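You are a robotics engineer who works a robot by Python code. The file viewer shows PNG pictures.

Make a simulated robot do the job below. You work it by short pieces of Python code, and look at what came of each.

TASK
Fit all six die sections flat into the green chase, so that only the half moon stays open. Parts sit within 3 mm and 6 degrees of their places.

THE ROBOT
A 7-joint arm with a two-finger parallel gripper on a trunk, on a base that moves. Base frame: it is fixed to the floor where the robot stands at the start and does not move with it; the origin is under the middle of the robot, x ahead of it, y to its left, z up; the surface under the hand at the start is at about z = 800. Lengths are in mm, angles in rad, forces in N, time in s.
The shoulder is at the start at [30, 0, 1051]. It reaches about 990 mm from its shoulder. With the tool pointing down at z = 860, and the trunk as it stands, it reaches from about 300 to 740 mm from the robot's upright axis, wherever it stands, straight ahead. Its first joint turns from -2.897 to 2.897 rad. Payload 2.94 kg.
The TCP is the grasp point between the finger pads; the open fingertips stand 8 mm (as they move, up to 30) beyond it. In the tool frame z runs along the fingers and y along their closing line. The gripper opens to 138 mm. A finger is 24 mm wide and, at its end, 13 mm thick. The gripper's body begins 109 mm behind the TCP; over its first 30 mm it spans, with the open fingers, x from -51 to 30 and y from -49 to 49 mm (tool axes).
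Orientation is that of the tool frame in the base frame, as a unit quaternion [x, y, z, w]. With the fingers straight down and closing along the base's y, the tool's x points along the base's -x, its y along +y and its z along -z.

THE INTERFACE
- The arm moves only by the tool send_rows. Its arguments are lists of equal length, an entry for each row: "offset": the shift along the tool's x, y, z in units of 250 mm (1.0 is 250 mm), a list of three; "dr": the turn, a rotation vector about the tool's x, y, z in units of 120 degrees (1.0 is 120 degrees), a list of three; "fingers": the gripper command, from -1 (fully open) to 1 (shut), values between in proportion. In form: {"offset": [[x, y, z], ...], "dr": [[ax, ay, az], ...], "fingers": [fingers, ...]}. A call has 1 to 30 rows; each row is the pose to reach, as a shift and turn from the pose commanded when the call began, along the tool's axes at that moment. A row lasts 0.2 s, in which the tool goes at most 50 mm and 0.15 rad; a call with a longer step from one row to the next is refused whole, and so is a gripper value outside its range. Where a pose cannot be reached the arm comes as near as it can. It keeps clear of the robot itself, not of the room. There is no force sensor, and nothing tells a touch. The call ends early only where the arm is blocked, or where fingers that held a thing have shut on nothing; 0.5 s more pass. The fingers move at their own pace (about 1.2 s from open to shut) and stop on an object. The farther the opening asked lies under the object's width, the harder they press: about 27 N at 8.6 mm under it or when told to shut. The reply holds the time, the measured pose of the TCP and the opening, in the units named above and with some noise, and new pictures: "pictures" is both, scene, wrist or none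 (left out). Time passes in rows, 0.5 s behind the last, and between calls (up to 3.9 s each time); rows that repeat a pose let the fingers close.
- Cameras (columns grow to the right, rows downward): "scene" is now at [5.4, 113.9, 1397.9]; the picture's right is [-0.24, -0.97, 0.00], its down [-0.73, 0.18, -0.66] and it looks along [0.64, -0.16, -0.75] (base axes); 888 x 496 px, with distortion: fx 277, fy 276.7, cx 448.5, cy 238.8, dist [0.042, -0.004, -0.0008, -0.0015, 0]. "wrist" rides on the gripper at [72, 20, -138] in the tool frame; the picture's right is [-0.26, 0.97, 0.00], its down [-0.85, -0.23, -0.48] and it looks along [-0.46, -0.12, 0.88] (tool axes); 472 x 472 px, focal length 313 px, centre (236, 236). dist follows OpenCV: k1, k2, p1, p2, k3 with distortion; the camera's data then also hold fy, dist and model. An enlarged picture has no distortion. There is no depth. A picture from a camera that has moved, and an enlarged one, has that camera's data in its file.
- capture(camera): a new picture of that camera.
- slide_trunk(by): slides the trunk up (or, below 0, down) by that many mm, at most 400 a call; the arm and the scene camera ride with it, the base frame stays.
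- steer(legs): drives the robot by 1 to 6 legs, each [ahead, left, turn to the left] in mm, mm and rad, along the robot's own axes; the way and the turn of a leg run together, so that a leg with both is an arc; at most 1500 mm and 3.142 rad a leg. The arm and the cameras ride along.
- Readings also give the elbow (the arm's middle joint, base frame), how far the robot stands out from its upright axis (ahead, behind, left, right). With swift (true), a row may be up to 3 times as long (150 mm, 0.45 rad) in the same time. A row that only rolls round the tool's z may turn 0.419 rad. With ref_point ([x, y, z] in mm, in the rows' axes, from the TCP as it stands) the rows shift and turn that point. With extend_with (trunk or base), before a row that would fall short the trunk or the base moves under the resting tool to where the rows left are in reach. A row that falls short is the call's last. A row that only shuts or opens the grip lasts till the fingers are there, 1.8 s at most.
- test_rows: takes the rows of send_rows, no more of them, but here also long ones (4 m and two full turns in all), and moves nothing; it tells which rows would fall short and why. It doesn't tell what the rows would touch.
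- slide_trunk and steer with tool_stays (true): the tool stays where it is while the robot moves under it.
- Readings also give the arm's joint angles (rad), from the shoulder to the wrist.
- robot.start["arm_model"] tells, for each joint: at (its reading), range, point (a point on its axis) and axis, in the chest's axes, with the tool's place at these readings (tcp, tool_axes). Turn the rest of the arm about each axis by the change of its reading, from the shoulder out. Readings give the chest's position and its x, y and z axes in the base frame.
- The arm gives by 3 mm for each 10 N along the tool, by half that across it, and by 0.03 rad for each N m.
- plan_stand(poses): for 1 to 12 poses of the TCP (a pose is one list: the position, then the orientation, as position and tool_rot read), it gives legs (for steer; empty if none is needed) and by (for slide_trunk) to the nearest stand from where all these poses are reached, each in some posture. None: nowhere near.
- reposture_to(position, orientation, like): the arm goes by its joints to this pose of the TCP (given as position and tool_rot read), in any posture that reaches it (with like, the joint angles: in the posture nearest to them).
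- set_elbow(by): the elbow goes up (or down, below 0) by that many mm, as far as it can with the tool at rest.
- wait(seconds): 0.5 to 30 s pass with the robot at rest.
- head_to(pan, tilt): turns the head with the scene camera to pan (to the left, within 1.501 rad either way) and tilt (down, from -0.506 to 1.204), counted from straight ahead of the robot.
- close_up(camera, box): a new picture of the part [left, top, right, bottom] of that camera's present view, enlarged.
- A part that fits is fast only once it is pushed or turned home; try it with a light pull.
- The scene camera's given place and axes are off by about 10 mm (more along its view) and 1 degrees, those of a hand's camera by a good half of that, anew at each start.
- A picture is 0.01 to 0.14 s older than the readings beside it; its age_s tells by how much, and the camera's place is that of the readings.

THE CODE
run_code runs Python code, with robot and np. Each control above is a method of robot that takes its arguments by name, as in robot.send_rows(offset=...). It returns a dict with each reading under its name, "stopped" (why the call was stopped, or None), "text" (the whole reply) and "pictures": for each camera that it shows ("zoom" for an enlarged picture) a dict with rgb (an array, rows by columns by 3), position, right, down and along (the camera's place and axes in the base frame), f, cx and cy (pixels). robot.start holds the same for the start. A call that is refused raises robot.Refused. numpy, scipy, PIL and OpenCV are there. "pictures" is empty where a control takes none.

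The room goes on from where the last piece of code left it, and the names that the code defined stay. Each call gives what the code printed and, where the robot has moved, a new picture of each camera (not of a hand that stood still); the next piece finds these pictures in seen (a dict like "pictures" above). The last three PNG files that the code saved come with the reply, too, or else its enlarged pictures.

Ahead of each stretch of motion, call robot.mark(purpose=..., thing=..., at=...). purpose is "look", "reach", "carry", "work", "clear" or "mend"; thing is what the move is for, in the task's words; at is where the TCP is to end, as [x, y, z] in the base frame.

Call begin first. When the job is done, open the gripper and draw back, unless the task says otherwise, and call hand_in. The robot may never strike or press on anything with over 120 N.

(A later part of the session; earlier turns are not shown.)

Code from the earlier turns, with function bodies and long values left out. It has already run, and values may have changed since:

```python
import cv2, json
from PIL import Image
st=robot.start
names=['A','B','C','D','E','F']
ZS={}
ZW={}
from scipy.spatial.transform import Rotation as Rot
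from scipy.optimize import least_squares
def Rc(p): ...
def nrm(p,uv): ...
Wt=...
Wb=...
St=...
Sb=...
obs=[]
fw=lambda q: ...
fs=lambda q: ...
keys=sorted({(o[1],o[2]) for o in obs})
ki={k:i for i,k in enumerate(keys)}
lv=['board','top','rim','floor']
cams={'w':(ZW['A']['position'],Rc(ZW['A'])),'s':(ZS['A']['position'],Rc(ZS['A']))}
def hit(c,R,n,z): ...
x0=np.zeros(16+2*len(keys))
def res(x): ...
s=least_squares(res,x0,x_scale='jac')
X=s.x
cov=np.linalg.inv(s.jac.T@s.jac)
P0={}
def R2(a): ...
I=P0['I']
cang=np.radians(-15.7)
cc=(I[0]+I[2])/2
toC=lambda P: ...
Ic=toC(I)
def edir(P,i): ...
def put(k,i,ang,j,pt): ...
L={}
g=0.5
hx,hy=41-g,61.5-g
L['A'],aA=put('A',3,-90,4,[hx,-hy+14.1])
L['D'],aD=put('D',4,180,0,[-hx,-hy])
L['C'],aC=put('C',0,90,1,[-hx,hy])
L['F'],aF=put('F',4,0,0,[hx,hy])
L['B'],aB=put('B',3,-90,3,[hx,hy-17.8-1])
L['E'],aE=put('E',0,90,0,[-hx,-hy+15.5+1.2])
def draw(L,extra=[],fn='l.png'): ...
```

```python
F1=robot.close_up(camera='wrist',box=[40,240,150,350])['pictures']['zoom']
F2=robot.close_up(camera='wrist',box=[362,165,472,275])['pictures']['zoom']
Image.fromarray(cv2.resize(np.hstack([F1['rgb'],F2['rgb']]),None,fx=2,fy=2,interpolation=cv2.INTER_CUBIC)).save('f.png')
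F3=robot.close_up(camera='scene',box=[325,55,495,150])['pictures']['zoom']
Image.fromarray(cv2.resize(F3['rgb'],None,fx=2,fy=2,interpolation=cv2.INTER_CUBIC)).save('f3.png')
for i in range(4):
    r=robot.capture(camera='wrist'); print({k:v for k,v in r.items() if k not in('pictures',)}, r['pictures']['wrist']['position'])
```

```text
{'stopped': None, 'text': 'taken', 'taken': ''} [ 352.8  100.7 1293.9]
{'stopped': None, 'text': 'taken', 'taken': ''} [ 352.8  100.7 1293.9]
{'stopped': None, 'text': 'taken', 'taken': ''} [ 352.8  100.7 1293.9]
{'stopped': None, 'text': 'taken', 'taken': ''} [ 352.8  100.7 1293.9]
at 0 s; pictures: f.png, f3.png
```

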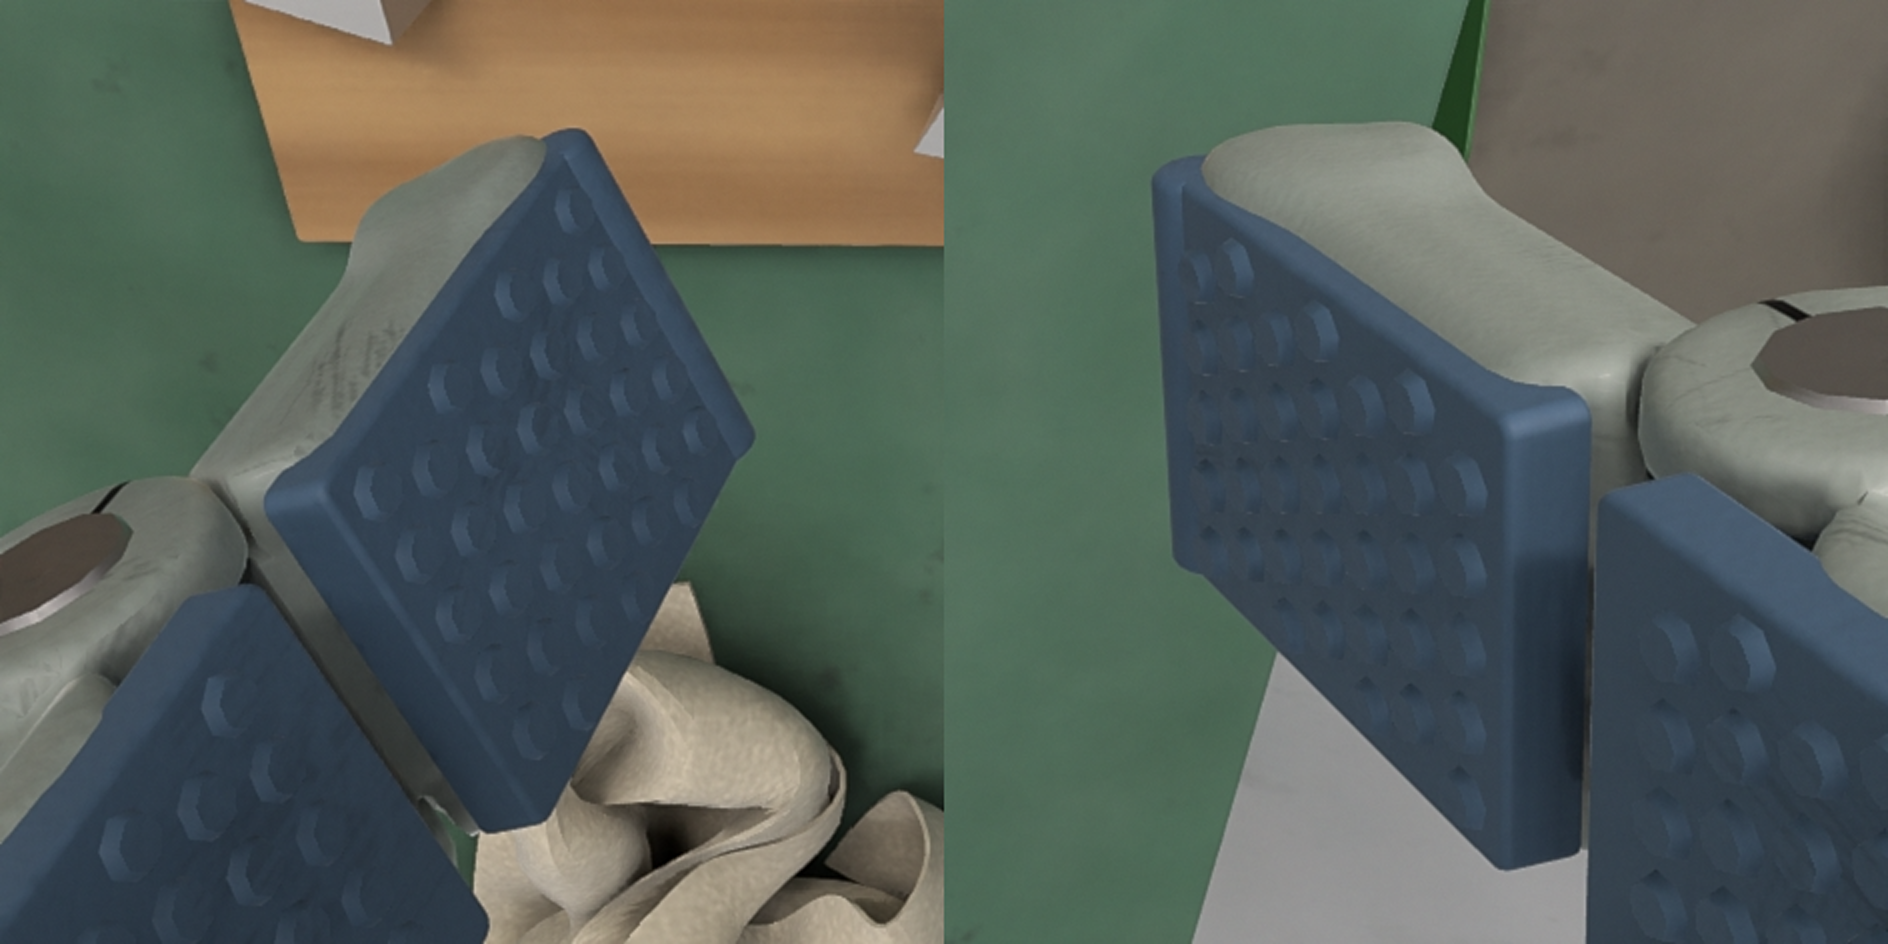

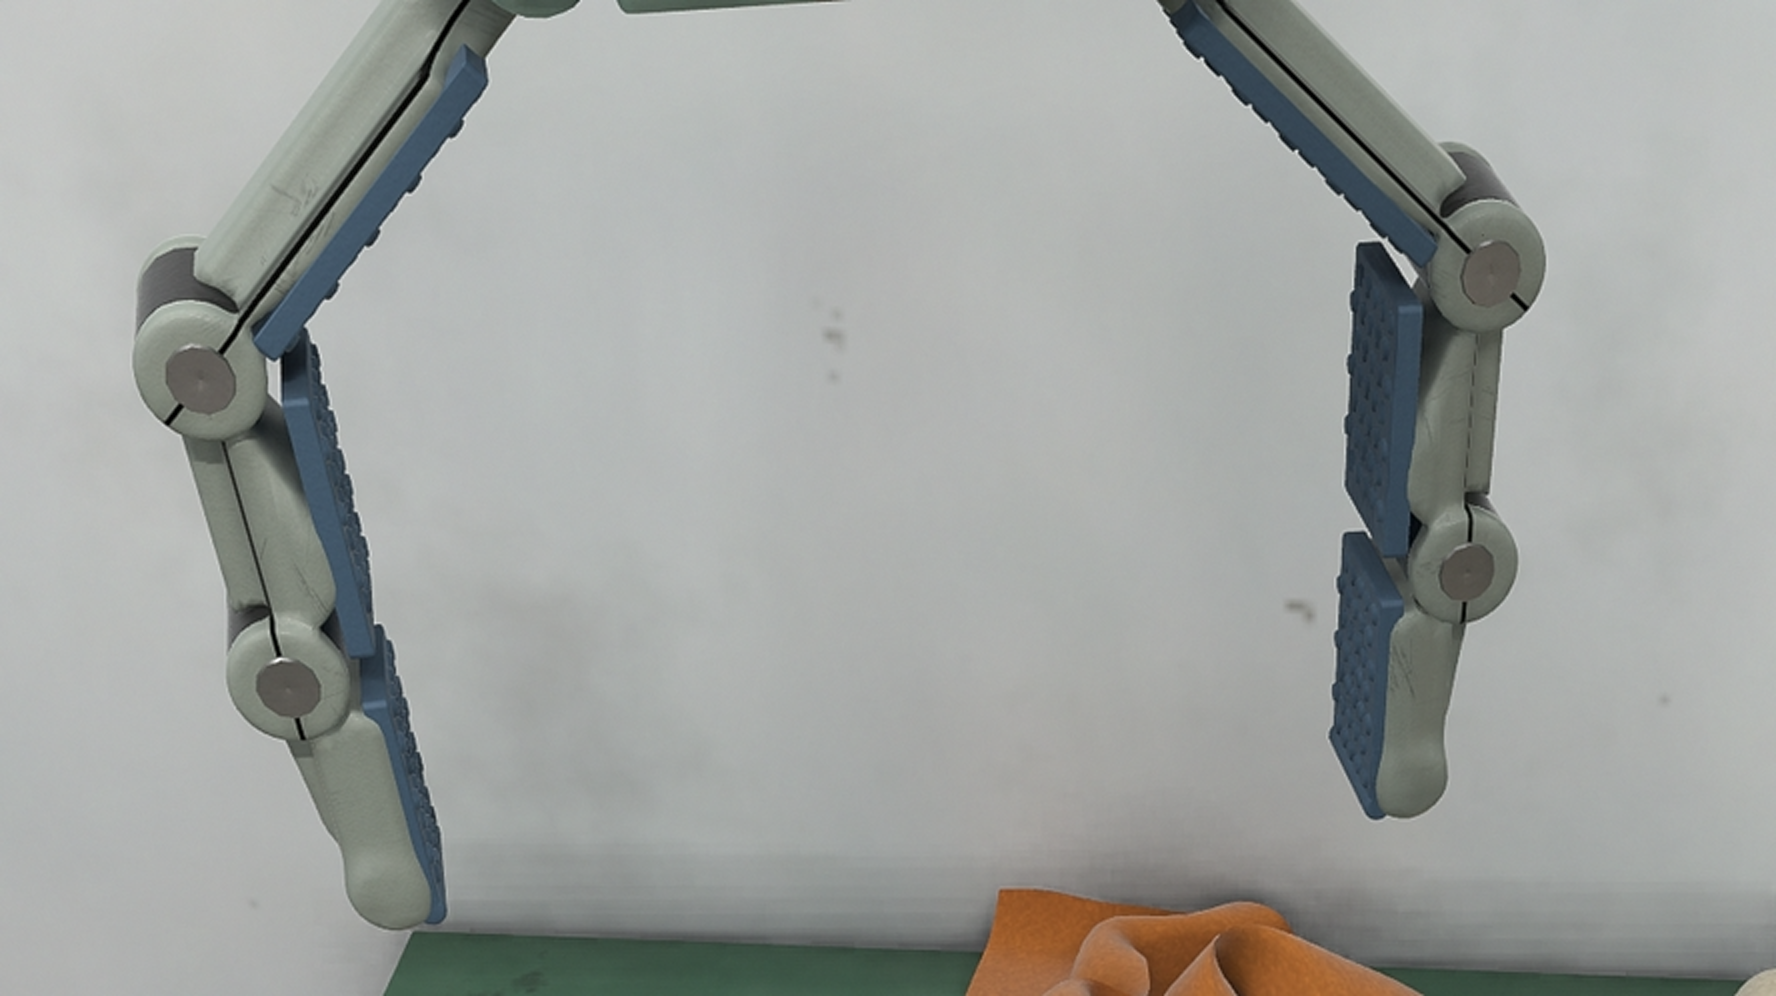

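```python
print(st['position'],st['tool_rot'],st['finger_gap'])
lib=r'''
import numpy as np, cv2
from PIL import Image
from scipy.spatial.transform import Rotation as Rot
from scipy.optimize import least_squares
from scipy.ndimage import map_coordinates, gaussian_filter1d
def rv(v): return cv2.Rodrigues(np.asarray(v,float))[0]
def Rz(a): return rv([0,0,a])
RD=np.diag([-1.,1,-1])
PAR={};PRI={};STOP={};OBS=[]
def addp(n,v,sig=None,mean=None):
    PAR[n]=np.array(v,float)
    if sig is not None: PRI[n]=(np.array(v if mean is None else mean,float),np.ones(len(PAR[n]))*sig)
def toolpose(s,P=PAR):
    p,R=STOP[s]['tool']; d=P['n%d'%s]; return p+d[:3],rv(d[3:])@R
def campose(s,cam,P=PAR):
    if cam=='wrist':
        p,R=toolpose(s,P); m=P['mw']; return p+R@(MP+m[:3]),R@rv(m[3:])@MR
    p,R=STOP[s]['scene']; m=P['ms']+P['ns%d'%s]; return p+m[:3],rv(m[3:])@R
def chasepts(P=PAR):
    a,b,c,w,hx,hr=P['cd']
    return np.array([[-a,-b],[-a,b],[a,b],[a,-b+c],[a-c,-b],[-a-w,-b-w],[-a-w,b+w],[a+w,b+w],[a+w,-b-w],[hx,-hr],[hx,hr]])
def objpts(o,s,P=PAR):
    # returns array [level, vertex, 3]
    zb,h,fl,dp=P['z']
    if o[:2]=='CH':
        q=P[o]; V=chasepts(P)@Rz(q[2])[:2,:2].T+q[:2]
        return np.array([np.c_[V,np.full(len(V),z)] for z in (zb+fl+dp,zb+fl,zb)])
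    k=o[0]; V=P['v'+k].reshape(-1,2); q=P[o]
    if o[1]=='h':
        p,R=toolpose(s,P); Ro=R@RD@rv([q[4],q[5],0])@Rz(q[2]); po=p+R@RD@np.array([q[0],q[1],q[3]])
        return np.array([np.c_[V,np.full(len(V),z)]@Ro.T+po for z in (0,-h)])
    z0=zb+(fl if o[1]=='p' else 0); V=V@Rz(q[2])[:2,:2].T+q[:2]
    return np.array([np.c_[V,np.full(len(V),z)] for z in (z0+h,z0)])
def proj(pic,X,P=PAR):
    c,R=campose(pic['stop'],pic['cam'],P); q=(np.asarray(X)-c)@R
    return q[...,:2]/q[...,2:]*pic['f']+np.array([pic['cx'],pic['cy']])-0.5
def back(pic,uv,z):
    c,R=campose(pic['stop'],pic['cam']); d=R@np.array([(uv[0]+.5-pic['cx'])/pic['f'],(uv[1]+.5-pic['cy'])/pic['f'],1]); return c+d*(z-c[2])/d[2]
def gres(g,P):
    c,R=campose(g['stop'],g['cam'],P); X=(objpts(g['obj'],g['stop'],P)-c)@R
    e=g['e']; n=np.cross(X[e[:,0],e[:,1]],X[e[:,2],e[:,3]]); n/=np.linalg.norm(n[:,:2],axis=1)[:,None]
    return (np.einsum('ij,ikj->ik',n,g['pts'])*g['w'][:,None]).ravel()
def deps(g):
    s=g['stop'];o=g['obj']
    d=['z',o,'cd' if o[:2]=='CH' else 'v'+o[0]]
    d+=['mw','n%d'%s] if g['cam']=='wrist' else ['ms','ns%d'%s]
    if o[1]=='h' and g['cam']!='wrist': d.append('n%d'%s)
    return d
COV={}
def solve(it=6,verbose=True):
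    ns=list(PAR); off=dict(zip(ns,np.cumsum([0]+[len(PAR[n]) for n in ns]))); N=sum(len(PAR[n]) for n in ns)
    for _ in range(it):
        H=np.eye(N)*1e-9; b=np.zeros(N); allr=[]
        for n,(m,sg) in PRI.items():
            i=np.arange(len(m))+off[n]; H[i,i]+=1/sg**2; b[i]+=(PAR[n]-m)/sg**2
        for g in OBS:
            r=gres(g,PAR); J=[];ix=[]
            for n in deps(g):
                for j in range(len(PAR[n])):
                    v=PAR[n][j]; PAR[n][j]=v+1e-5; J.append((gres(g,PAR)-r)/1e-5); PAR[n][j]=v; ix.append(off[n]+j)
            J=np.array(J).T; w=1/(1+(r/2.5)**2) if _>1 else np.ones(len(r))
            H[np.ix_(ix,ix)]+=J.T@(J*w[:,None]); b[ix]+=J.T@(w*r); allr+=list(r)
        d=-np.linalg.solve(H,b)
        for n in ns: PAR[n]+=d[off[n]:off[n]+len(PAR[n])]
    sd=np.sqrt(np.diag(np.linalg.inv(H)))
    for n in ns: COV[n]=sd[off[n]:off[n]+len(PAR[n])]
    allr=np.array(allr)
    if verbose: print('n',len(allr),'med',np.median(abs(allr)).round(2),'out',(abs(allr)>4).sum())
def findline(pic,a,b,rng,mode,t0=0.08,t1=0.92):
    im=pic['rgb'].astype(float); L=np.linalg.norm(b-a)
    if L<15: return None
    u=(b-a)/L; n=np.array([-u[1],u[0]]); t=np.linspace(t0,t1,int(min(80,max(12,L*(t1-t0)/2))))
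    c=a+t[:,None]*(b-a); Hh,W=im.shape[:2]; m=4
    ok=(c[:,0]>m)&(c[:,0]<W-m)&(c[:,1]>m)&(c[:,1]<Hh-m); c=c[ok]; t=t[ok]
    if len(t)<8: return None
    s=np.arange(-rng-3,rng+3.01,0.25); G=c[:,None,:]+s[None,:,None]*n
    V=np.stack([map_coordinates(im[...,k],[G[...,1],G[...,0]],order=1,mode='nearest') for k in range(3)],-1)
    V=gaussian_filter1d(V,1.0,axis=0)
    if mode=='top':   # inside is +n (clockwise in picture); clip the highlight at the inside level
        ci=c+n*(rng+4); lev=np.percentile(map_coordinates(im.min(-1),[ci[:,1],ci[:,0]],order=1,mode='nearest'),75)
        F=np.minimum(V.min(-1),lev); D=gaussian_filter1d(F,3,axis=1,order=1)*4
        ins=np.roll(F,-12,axis=1); D=D*(ins>lev-14)
    else:
        D=np.linalg.norm(gaussian_filter1d(V,3,axis=1,order=1),axis=-1)*4
    D[:,:10]=0;D[:,-12:]=0
    j=D.argmax(1); pk=D[np.arange(len(j)),j]; j=np.clip(j,1,len(s)-2); I=np.arange(len(j))
    den=D[I,j-1]-2*D[I,j]+D[I,j+1]; off=s[j]+0.25*np.clip(0.5*(D[I,j-1]-D[I,j+1])/np.where(den==0,-1,den),-1,1)
    good=pk>2.5
    if good.sum()<7: return None
    best=None; idx=np.where(good)[0]; rs=np.random.RandomState(0)
    for _ in range(80):
        i1,i2=rs.choice(idx,2,replace=False)
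        if abs(i1-i2)<4: continue
        sl=(off[i2]-off[i1])/(t[i2]-t[i1])
        if abs(sl)/L>0.12: continue
        inl=good&(abs(off-off[i1]-sl*(t-t[i1]))<0.6)
        if best is None or inl.sum()>best.sum(): best=inl
    if best is None or best.sum()<max(7,0.3*len(t)): return None
    co=np.polyfit(t[best],off[best],1); tt=np.percentile(t[best],[8,92])
    if (tt[1]-tt[0])*L<12: return None
    return a+tt[:,None]*(b-a)+np.polyval(co,tt)[:,None]*n
ARC={'A':1,'B':1,'D':2,'F':2}
def edges(o,pic):
    if o[:2]=='CH':
        E=[(0,i,0,(i+1)%5,'g',.5) for i in range(5)]+[(0,5+i,0,5+(i+1)%4,'g',.5) for i in range(4)]
        return E
    n=len(PAR['v'+o[0]])//2
    return [(0,i,0,(i+1)%n,'top',.4) for i in range(n) if ARC.get(o[0])!=i]
def measure(pic,o,rng=6,E=None,skip=()):
    X=objpts(o,pic['stop']); U=proj(pic,X); es=[];pts=[];w=[];uv=[]
    for e in (E or edges(o,pic)):
        if e[1] in skip: continue
        l=findline(pic,U[e[0],e[1]],U[e[2],e[3]],rng,e[4])
        if l is None: continue
        es.append(e[:4]); uv.append(l); pts.append(np.c_[(l+0.5-[pic['cx'],pic['cy']])/pic['f'],[1,1]]); w.append(pic['f']/e[5])
    OBS[:]=[g for g in OBS if not(g['pic'] is pic and g['obj']==o)]
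    if es: OBS.append(dict(pic=pic,stop=pic['stop'],cam=pic['cam'],obj=o,e=np.array(es),pts=np.array(pts),w=np.array(w),uv=np.array(uv)))
    return len(es)
def overlay(pic,objs,S=2,extra=[]):
    im=cv2.resize(pic['rgb'],None,fx=S,fy=S,interpolation=cv2.INTER_CUBIC).copy()
    T=lambda U:np.round(((U+0.5)*S-0.5)*16).astype(np.int32)
    for o in objs:
        U=proj(pic,objpts(o,pic['stop']))
        for lvl in range(len(U)):
            for q in T(U[lvl]): cv2.circle(im,tuple(q.tolist()),32,(255,0,0) if lvl==0 else (255,255,0),-1,cv2.LINE_AA,4)
    for g in OBS:
        if g['pic'] is pic:
            r=abs(gres(g,PAR)).reshape(-1,2).max(1)
            for l,rr in zip(g['uv'],r):
                for q in T(l): cv2.circle(im,tuple(q.tolist()),64,(0,80,255) if rr<4 else (255,0,255),1,cv2.LINE_AA,4)
    for X in extra: cv2.polylines(im,[T(proj(pic,X))],True,(255,128,0),1,cv2.LINE_AA,4)
    return im
def save(im,fn): Image.fromarray(im).save(fn)
'''
exec(lib)
wp=st['pictures']['wrist']; Rt0=Rot.from_quat(st['tool_rot']).as_matrix()
print(Rt0.T@(wp['position']-np.array(st['position'])),Rt0.T@Rc(wp))
print(RD.T@(wp['position']-np.array(st['position'])),RD.T@Rc(wp))
```

```text
[424.8, 80.4, 1156.5] [0.0, 1.0, 0.0, -0.001] 137.8
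[  72.275   20.3   -137.256] [[-0.262 -0.848 -0.461]
 [ 0.965 -0.23  -0.125]
 [-0.    -0.478  0.879]]
[  72.    20.3 -137.4] [[-0.262 -0.849 -0.459]
 [ 0.965 -0.23  -0.125]
 [ 0.    -0.476  0.879]]
at 0 s; pictures: none, as the robot has not moved
```

```python
MP=np.array([72,19.55,-137.7]); az=np.arctan2(.262,.965); tl=np.arcsin(.476)
rr=np.array([-np.sin(az),np.cos(az),0]); al=np.array([-np.sin(tl)*np.cos(az),-np.sin(tl)*np.sin(az),np.cos(tl)])
MR=np.array([rr,np.cross(al,rr),al]).T
def newstop(r,pw,ps):
    s=len(STOP); R=Rc(pw)@MR.T; p=pw['position']-R@MP
    STOP[s]=dict(tool=(p,R),scene=(ps['position'].copy(),Rc(ps)),read=(np.array(r['position']),Rot.from_quat(r['tool_rot']).as_matrix()),gap=r['finger_gap'],q=r['joint angles'])
    addp('n%d'%s,np.zeros(6),np.array([.2]*3+[.001]*3)); addp('ns%d'%s,np.zeros(6),np.array([.2]*3+[.001]*3))
    return s
s0=newstop(st,st['pictures']['wrist'],st['pictures']['scene'])
addp('mw',np.r_[RD.T@X[0:3],RD.T@X[3:6]],np.array([3.5]*3+[.007]*3),np.zeros(6))
addp('ms',X[6:12],np.array([7]*3+[.012]*3),np.zeros(6))
addp('z',[811.07,21.82,11.95,7.95],np.array([5,.3,.3,.3]),[812,22,12,8])
addp('cd',[41,61.45,14.5,16,-11.1,23.5],np.array([3,3,3,3,.3,.3]))
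addp('CH',[cc[0],cc[1],cang])
ang=dict(zip('ADCFBE',[aA,aD,aC,aF,aB,aE]))
CEN={}
for k in names:
    CEN[k]=L[k].mean(0)
    addp('v'+k,(L[k]-CEN[k]).ravel(),1.0)
    c=P0[k].mean(0); addp(k+'b',[c[0],c[1],-ang[k]])
for k in ZW: ZW[k].update(stop=0,cam='wrist')
for k in ZS: ZS[k].update(stop=0,cam='scene')
for rep in range(2):
    for k in names: measure(ZW[k],k+'b',3); measure(ZS[k],k+'b',3)
    for p in (ZW['CH1'],ZW['CH2'],ZS['CH']): measure(p,'CH',2.5)
    solve()
for n in ['mw','ms','z','cd','CH']: print(n,PAR[n],COV[n])
def shape(k):
    P=PAR['v'+k].reshape(-1,2); e=np.roll(P,-1,0)-P; a=np.degrees(np.arctan2(e[:,1],e[:,0]))
    print(k,'len',np.linalg.norm(e,axis=1).round(2),'dir',a.round(2))
for k in names: shape(k)
save(np.vstack([np.hstack([overlay(ZW[k],[k+'b'],1) for k in kk]) for kk in('ABC','DEF')]),'w.png')
save(overlay(ZS['CH'],['CH']),'c.png')
```

```text
n 144 med 0.23 out 0
n 144 med 0.23 out 0
mw [-0.047 -1.592 -1.272  0.006  0.001  0.004] [3.163 3.163 2.746 0.002 0.003 0.006]
ms [-0.186  6.366 -6.15  -0.009  0.011  0.02 ] [3.615 3.61  3.014 0.002 0.002 0.006]
z [812.541  22.02   11.982   7.982] [3.371 0.253 0.253 0.253]
cd [ 40.841  61.238  14.341  15.965 -11.1    23.5  ] [0.245 0.364 0.18  0.106 0.3   0.3  ]
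CH [454.099 -12.081  -0.274] [3.574 3.445 0.006]
A len [43.6  18.42 30.02 34.   19.74 15.89] dir [  97.56   64.14  -23.32  -90.06 -134.97  179.8 ]
B len [30.31 18.41 43.15 53.64] dir [156.55 114.48  35.12 -89.85]
C len [52.08 17.87 40.23 25.71 32.26] dir [ 90.07   0.18 -72.37 -89.99 158.34]
D len [15.85 37.62 14.72 43.21 50.01] dir [ 89.98  36.37  18.4  -82.35 179.98]
E len [51.5  32.11 17.82 36.89] dir [  90.18  -21.57  -89.98 -143.65]
F len [17.77 44.12 14.98 39.94 62.24] dir [ -90.13 -144.93  160.55  107.44    0.03]
at 0 s; pictures: w.png, c.png
```

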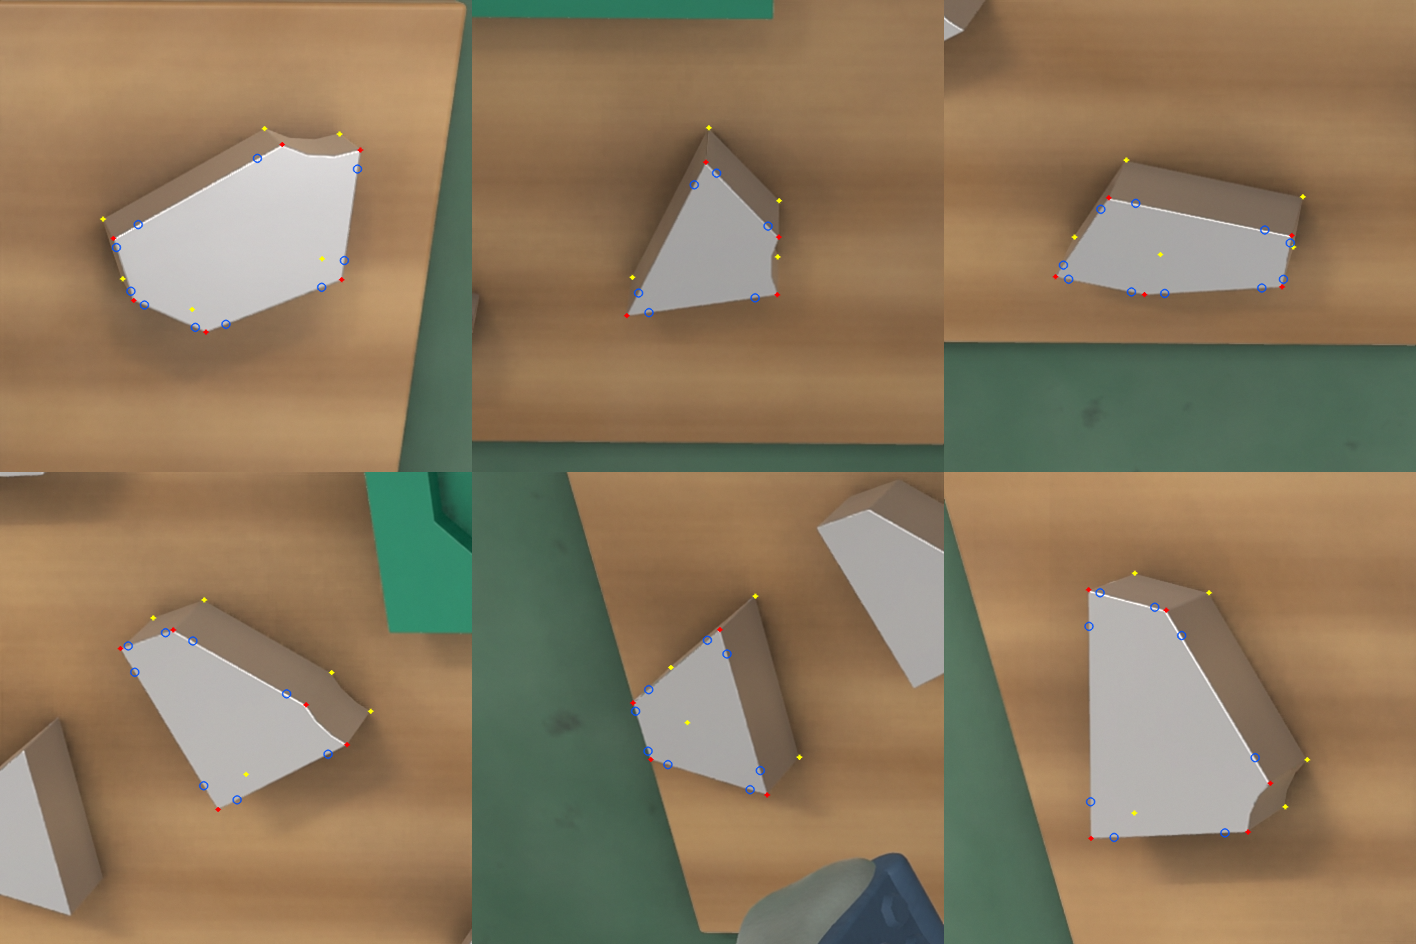

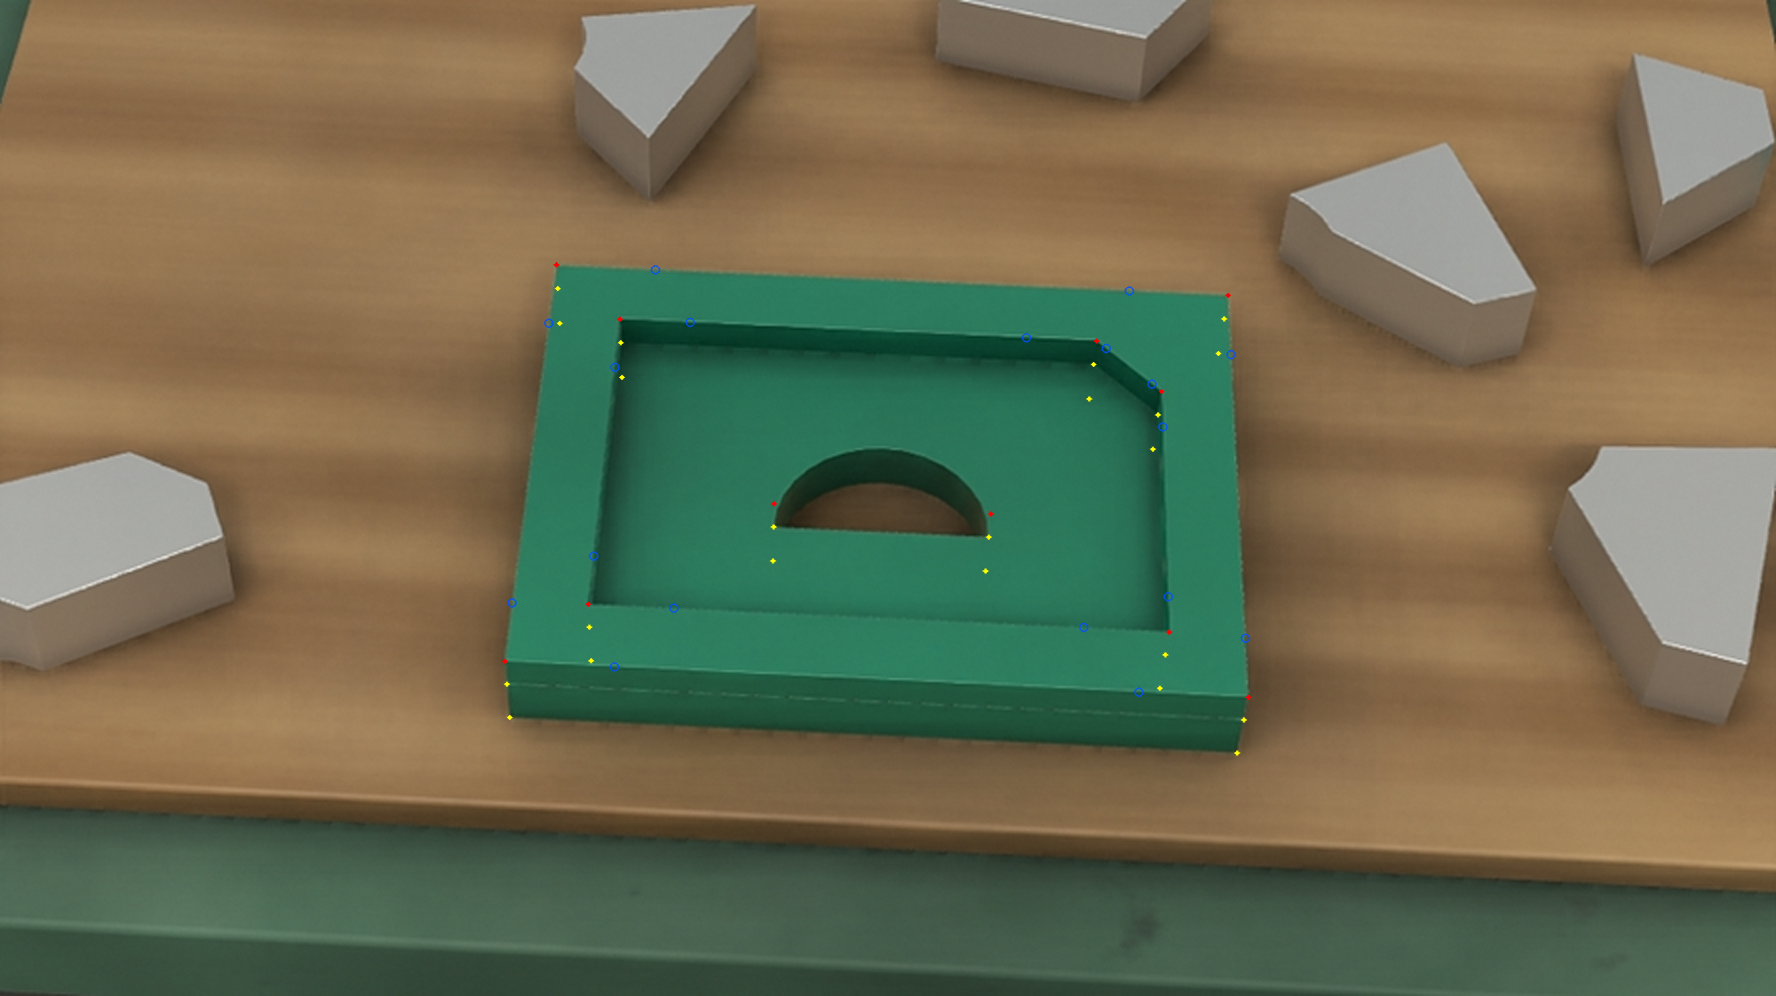

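```python
WALL={'A':[(3,2),(4,3),(5,4)],'B':[(3,2)],'C':[(0,0),(1,1)],'D':[(0,0),(4,4)],'E':[(0,0)],'F':[(4,1),(0,2)]}
SEAM=[('A',0,'D',3),('A',2,'B',0),('B',2,'F',1),('F',3,'C',2),('C',4,'E',1),('E',3,'D',1)]
def poly(k,q): return PAR['v'+k].reshape(-1,2)@R2(q[2]).T+q[:2]
def seg(P,i): return P[[i,(i+1)%len(P)]]
def outd(S,Q):
    u=S[1]-S[0]; u/=np.linalg.norm(u); return (Q-S[0])@np.array([-u[1],u[0]])
def gaps(PP):
    W=chasepts()[:5]; o={}
    for k in PP:
        for i,w in WALL[k]: o[k+'-wall%d'%w]=-outd(seg(W,w),seg(PP[k],i))
    for a,i,b,j in SEAM:
        if a in PP and b in PP: o[a+b]=outd(seg(PP[a],i),seg(PP[b],j))
    return o
def layout():
    def f(x):
        g=gaps({k:poly(k,x[3*i:3*i+3]) for i,k in enumerate(names)})
        return np.concatenate([v-(x[18] if 'wall' in n else x[19]) for n,v in g.items()]+[[0.3*(x[18]-x[19])]])
    s=least_squares(f,np.r_[np.concatenate([np.r_[CEN[k],0] for k in names]),.5,.5]); print('gaps',s.x[18:],abs(s.fun).max())
    return {k:s.x[3*i:3*i+3] for i,k in enumerate(names)}
LAY=layout()
for k in names: print(k,LAY[k],poly(k,LAY[k]).round(1).tolist())
CMD=[np.array([424.8,81.0,1156.3]),RD.copy(),-1.0]
def Rt(psi): return Rz(psi)@RD
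def fg(gap): return float(np.clip(1-2*gap/138,-1,1))
def mkrows(poses):
    p0,R0=CMD[0],CMD[1]; o=[];d=[];f=[]
    for p,R,g in poses:
        o.append((R0.T@(p-p0)/250).tolist()); d.append((Rot.from_matrix(R0.T@R).as_rotvec()/np.radians(120)).tolist()); f.append(float(g))
    return dict(offset=o,dr=d,fingers=f)
def test(wps):
    P=[];pp=CMD[0];ps=YAW[0]
    for p,psi in wps:
        n=int(max(1,np.ceil(abs(np.radians(psi)-ps)/1.2)))
        for i in range(1,n+1): P.append((pp+(np.array(p)-pp)*i/n,Rt(ps+(np.radians(psi)-ps)*i/n),0))
        pp=np.array(p,float);ps=np.radians(psi)
    r=robot.test_rows(**mkrows(P)); print(len(P),r['text'])
YAW=[0.0]
test([((598,-105,905),61),((598,-105,852),61),((598,-105,900),61),((435,12,900),74),((435,12,864),74),((435,12,900),74),((405,-175,900),149.5),((405,-175,852),149.5),((405,-175,900),149.5),((470,25,900),-15.7),((470,25,864),-15.7)])
test([((520,-235,900),-14.6),((520,-235,852),-14.6),((470,160,900),96),((470,160,852),96)])
```

```text
gaps [0.43  0.893] 0.13881196454322828
A [ 22.548 -33.263  -0.001] [[10.5, -60.7], [4.8, -17.5], [12.8, -0.9], [40.4, -12.8], [40.3, -46.8], [26.4, -60.8]]
B [24.589 11.789 -0.001] [[40.4, -11.9], [12.6, 0.2], [5.0, 17.0], [40.3, 41.8]]
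C [-24.919  29.889  -0.002] [[-40.5, 8.7], [-40.5, 60.8], [-22.6, 60.8], [-10.5, 22.4], [-10.5, -3.3]]
D [-15.456 -41.441  -0.001] [[-40.4, -60.8], [-40.4, -44.9], [-10.1, -22.7], [3.9, -18.0], [9.6, -60.9]]
E [-25.514 -15.575  -0.003] [[-40.4, -43.8], [-40.4, 7.7], [-10.6, -4.2], [-10.6, -22.0]]
F [10.79  41.002  0.   ] [[40.5, 60.8], [40.5, 43.0], [4.4, 17.7], [-9.7, 22.7], [-21.7, 60.8]]
14 every row is in reach
5 every row is in reach
at 0 s; pictures: scene, wrist
```

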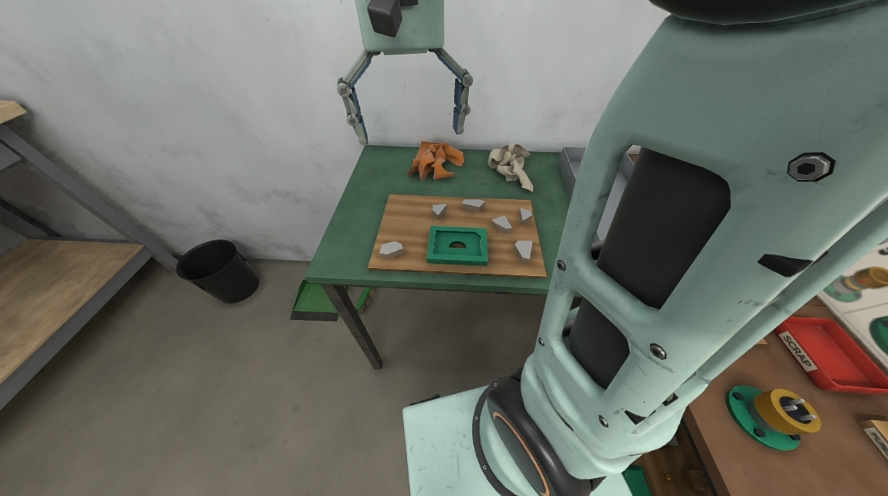

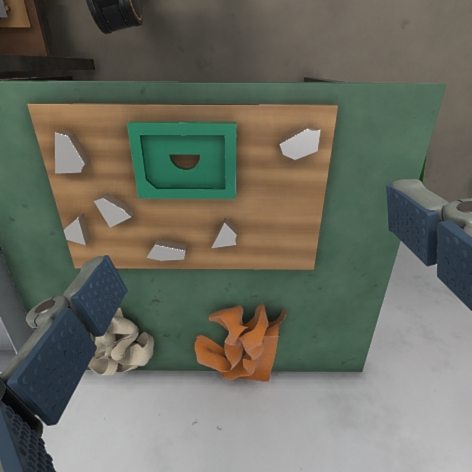

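```python
GRIP={'C':(-25.5,20,90),'F':(7,39.25,0),'E':(-25.5,-18,90),'D':(2.5,-39.4,0),'A':(22.6,-22,90),'B':(22.7,15,90)}
def grip_world(k,o):
    g=GRIP[k]; loc=R2(-LAY[k][2])@(np.array(g[:2])-LAY[k][:2]); q=PAR[o]
    return R2(q[2])@loc+q[:2],(q[2]-LAY[k][2]+np.radians(g[2])+np.pi)%(2*np.pi)-np.pi
LOG=[]
def send(rows):
    # rows: (x,y,z,yaw,fingers)
    P=[(np.array(r[:3],float),TILT[0]@Rt(r[3]),r[4]) for r in rows]
    r=robot.send_rows(**mkrows(P))
    CMD[:]=list(P[-1]); YAW[0]=rows[-1][3]; LOG.append(r)
    Rm=Rot.from_quat(r['tool_rot']).as_matrix()
    print('rows',len(rows),'stopped',r['stopped'],'t',r['clock'],'pos',r['position'],'err',np.array(r['position'])-CMD[0],'rot err',Rot.from_matrix(Rm@CMD[1].T).as_rotvec(),'gap',r['finger_gap'],'j',r['joint angles'],'chest',r['chest position'])
    return r
TILT=[np.eye(3)]
def bez(C,t):
    C=np.array(C,float)[None].repeat(len(t),0)
    while C.shape[1]>1: C=C[:,:-1]*(1-t)[:,None,None]+C[:,1:]*t[:,None,None]
    return C[:,0]
def sm(x): x=np.clip(x,0,1); return x*x*(3-2*x)
def timed(Pts,Y,F,v=42,w=0.14):
    c=np.r_[0,np.cumsum(np.maximum(np.linalg.norm(np.diff(Pts,axis=0),axis=1)/v,abs(np.diff(Y))/w))+1e-9]
    n=max(2,int(np.ceil(c[-1])))
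    while True:
        sp=np.minimum(1,np.minimum(0.4*np.arange(1,n+1),0.33*np.arange(n,0,-1)))
        if sp.sum()>=c[-1]: break
        n+=1
    s=np.cumsum(sp)/sp.sum()*c[-1]
    return [tuple(np.interp(x,c,a) for a in (Pts[:,0],Pts[:,1],Pts[:,2],Y,F)) for x in s]
def shot(s,cam,X,margin=0.12,stop=None):
    base=dict(stop=s,cam=cam,f=312.7 if cam=='wrist' else 277.,cx=236. if cam=='wrist' else 448.5,cy=236. if cam=='wrist' else 238.8)
    c,R=campose(s,cam); X=X.reshape(-1,3)
    if ((X-c)@R)[:,2].min()<30: return None
    U=proj(base,X); W,H=(472,472) if cam=='wrist' else (888,496)
    lo=np.maximum(U.min(0),0); hi=np.minimum(U.max(0),[W,H])
    if (hi-lo).min()<8: return None
    m=(lo+hi)/2; sz=(hi-lo)*(1+margin)+8; k=min(1,max(sz[0]/W,sz[1]/H,1/6)); half=np.array([W,H])*k/2
    m=np.clip(m,half,[W,H]-half)
    p=robot.close_up(camera=cam,box=[int(round(v)) for v in np.r_[m-half,m+half]])['pictures']['zoom']; p.update(stop=s,cam=cam); return p
def here():
    pw=robot.capture(camera='wrist')['pictures']['wrist']; ps=robot.capture(camera='scene')['pictures']['scene']
    s=newstop(LOG[-1],pw,ps); pw.update(stop=s,cam='wrist'); STOP[s]['pw']=pw; STOP[s]['cmd']=(CMD[0].copy(),CMD[1].copy())
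    p,R=STOP[s]['tool']; print('stop',s,'cam-derived err',p-CMD[0],Rot.from_matrix(R@CMD[1].T).as_rotvec().round(4)*1000)
    return s
xy,psi=grip_world('C','Cb'); print(xy,np.degrees(psi))
tgt=np.r_[xy,887]; t=np.linspace(0,1,200)
Pts=bez([CMD[0],np.r_[xy,1000],tgt],t)
rows=timed(Pts,psi*np.clip(t/0.8,0,1),np.full(200,fg(50)))
robot.mark(purpose='reach',thing='die section',at=tgt.tolist())
r=send(rows); s=here()
pics={}
for o in ['Cb','Bb','Db','Eb','CH']:
    for cam in ['wrist']:
        p=shot(s,cam,objpts(o,s),0.3)
        if p: pics[o]=p
print(list(pics))
save(np.hstack([overlay(p,[o],1) for o,p in pics.items()]),'w.png')
```

```text
[ 591.181 -104.809] 61.039115876021455
rows 12 stopped None t 2.9 pos [591.3, -105.7, 888.6] err [ 0.119 -0.891  1.6  ] rot err [-0.002 -0.001  0.002] gap 50.3 j [0.127, 0.681, -0.089, 1.428, 0.065, 1.035, -1.299] chest [-0.4, 0.8, 1050.2]
stop 1 cam-derived err [ 0.122 -1.706  2.475] [ 0.1 -1.3  4.5]
['Cb', 'Bb', 'Db', 'CH']
at 3 s; pictures: scene, wrist, w.png
```

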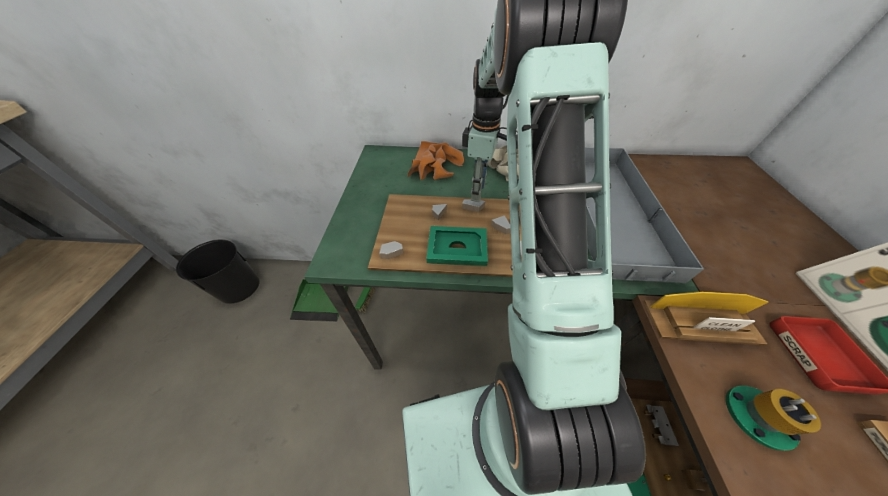

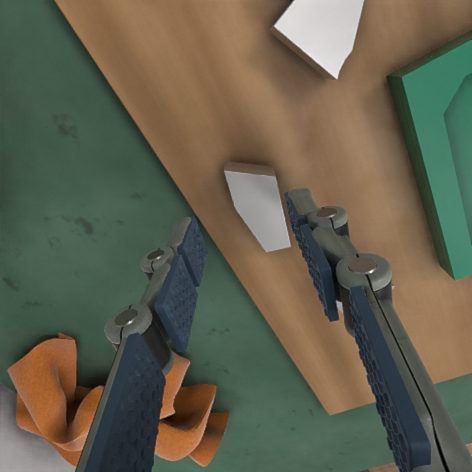

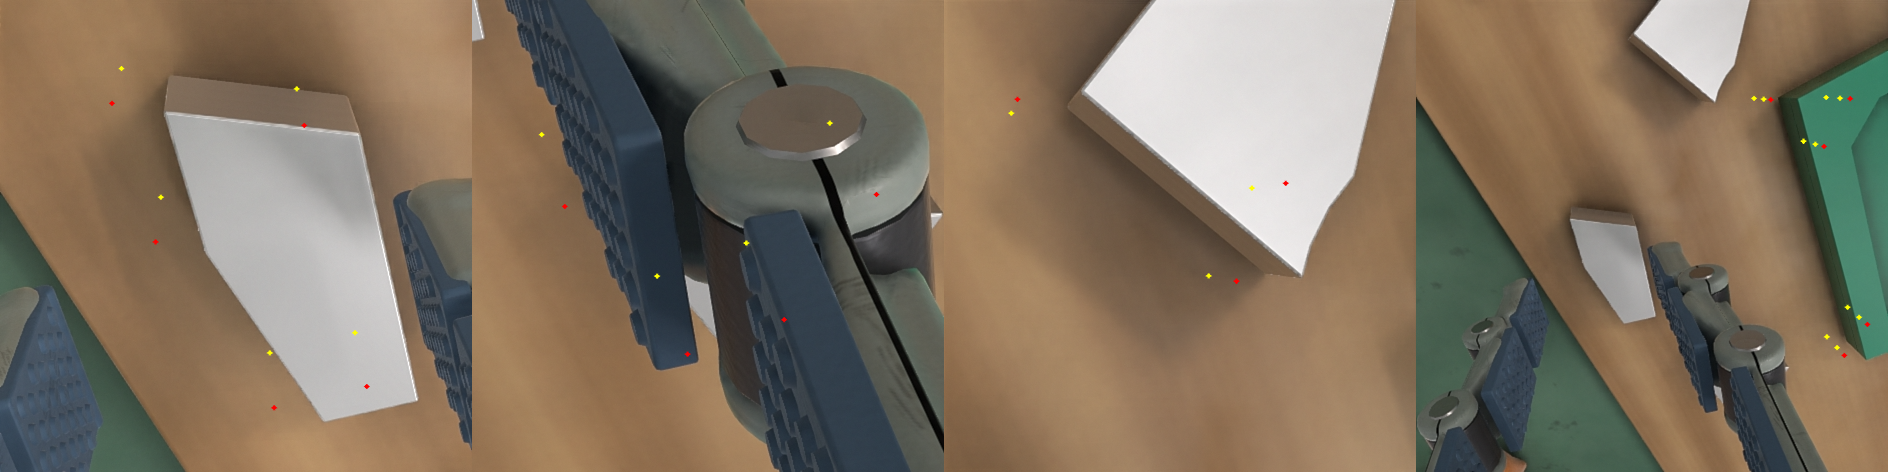

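```python
def seed(pic,o,cl,sig=2.0):
    n=len(PAR['v'+o[0]])//2; es=[];pts=[];uv=[]
    for i in cl:
        j=(i+1)%n
        if j in cl:
            l=np.array([cl[i],cl[j]],float); es.append((0,i,0,j)); uv.append(l); pts.append(np.c_[(l+0.5-[pic['cx'],pic['cy']])/pic['f'],[1,1]])
    OBS[:]=[g for g in OBS if not(g['pic'] is pic and g['obj']==o)]
    OBS.append(dict(pic=pic,stop=pic['stop'],cam=pic['cam'],obj=o,e=np.array(es),pts=np.array(pts),w=np.full(len(es),pic['f']/sig),uv=np.array(uv)))
NS=np.array([.4]*3+[.0015]*3)
for i in STOP: PRI['n%d'%i]=(np.zeros(6),NS)
seed(pics['Cb'],'Cb',{0:(417,400),1:(359,134),2:(165,112),3:(205,251),4:(325,421)})
seed(pics['Db'],'Db',{2:(1354-944,176),3:(1302-944,276),4:(1082-944,92)})
solve()
pics['CH']=robot.close_up(camera='wrist',box=[292,20,472,200])['pictures']['zoom']; pics['CH'].update(stop=s,cam='wrist')
for rng in (8,4):
    for o in ['Cb','Db','CH']: print(o,measure(pics[o],o,rng))
    solve()
for n in ['mw','ms','z','cd','CH','n0','n1','Cb']: print(n,PAR[n],COV[n])
save(np.hstack([overlay(pics[o],[o],1) for o in ['Cb','Db','CH']]),'w.png')
def tips(s,zt,gap=None):
    p,R=toolpose(s); g=(gap or STOP[s]['gap'])/2
    return [np.array([[12,sg*g,zt-25],[12,sg*g,zt],[-12,sg*g,zt],[-12,sg*g,zt-25]])@R.T+p for sg in(-1,1)]
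T=tips(s,28)
fp=[shot(s,'wrist',x,0.3) for x in T]
save(np.hstack([overlay(p,[],2,T) for p in fp]),'f.png')
ps=shot(s,'scene',np.array(T)); save(overlay(ps,['Cb'],2,T),'s.png')
```

```text
n 158 med 0.3 out 7
Cb 5
Db 3
CH 4
n 168 med 0.29 out 0
Cb 5
Db 3
CH 4
n 168 med 0.31 out 0
mw [ 1.457 -3.323  1.087  0.004  0.003  0.007] [1.221 1.633 2.662 0.002 0.002 0.005]
ms [  5.      5.057 -10.123  -0.008   0.011   0.017] [1.773 3.2   2.767 0.001 0.001 0.005]
z [819.383  21.967  12.059   8.059] [2.723 0.249 0.249 0.249]
cd [ 40.036  60.028  14.042  15.592 -11.1    23.5  ] [0.101 0.142 0.122 0.057 0.3   0.3  ]
CH [449.929 -11.368  -0.276] [1.051 1.299 0.005]
n0 [-0.04  -0.027  0.332 -0.001 -0.001 -0.   ] [0.398 0.397 0.386 0.001 0.001 0.001]
n1 [ 0.024  0.011 -0.347 -0.     0.001 -0.   ] [0.398 0.398 0.385 0.001 0.001 0.001]
Cb [589.346 -94.374  -0.508] [1.322 1.116 0.016]
at 3 s; pictures: w.png, f.png, s.png
```

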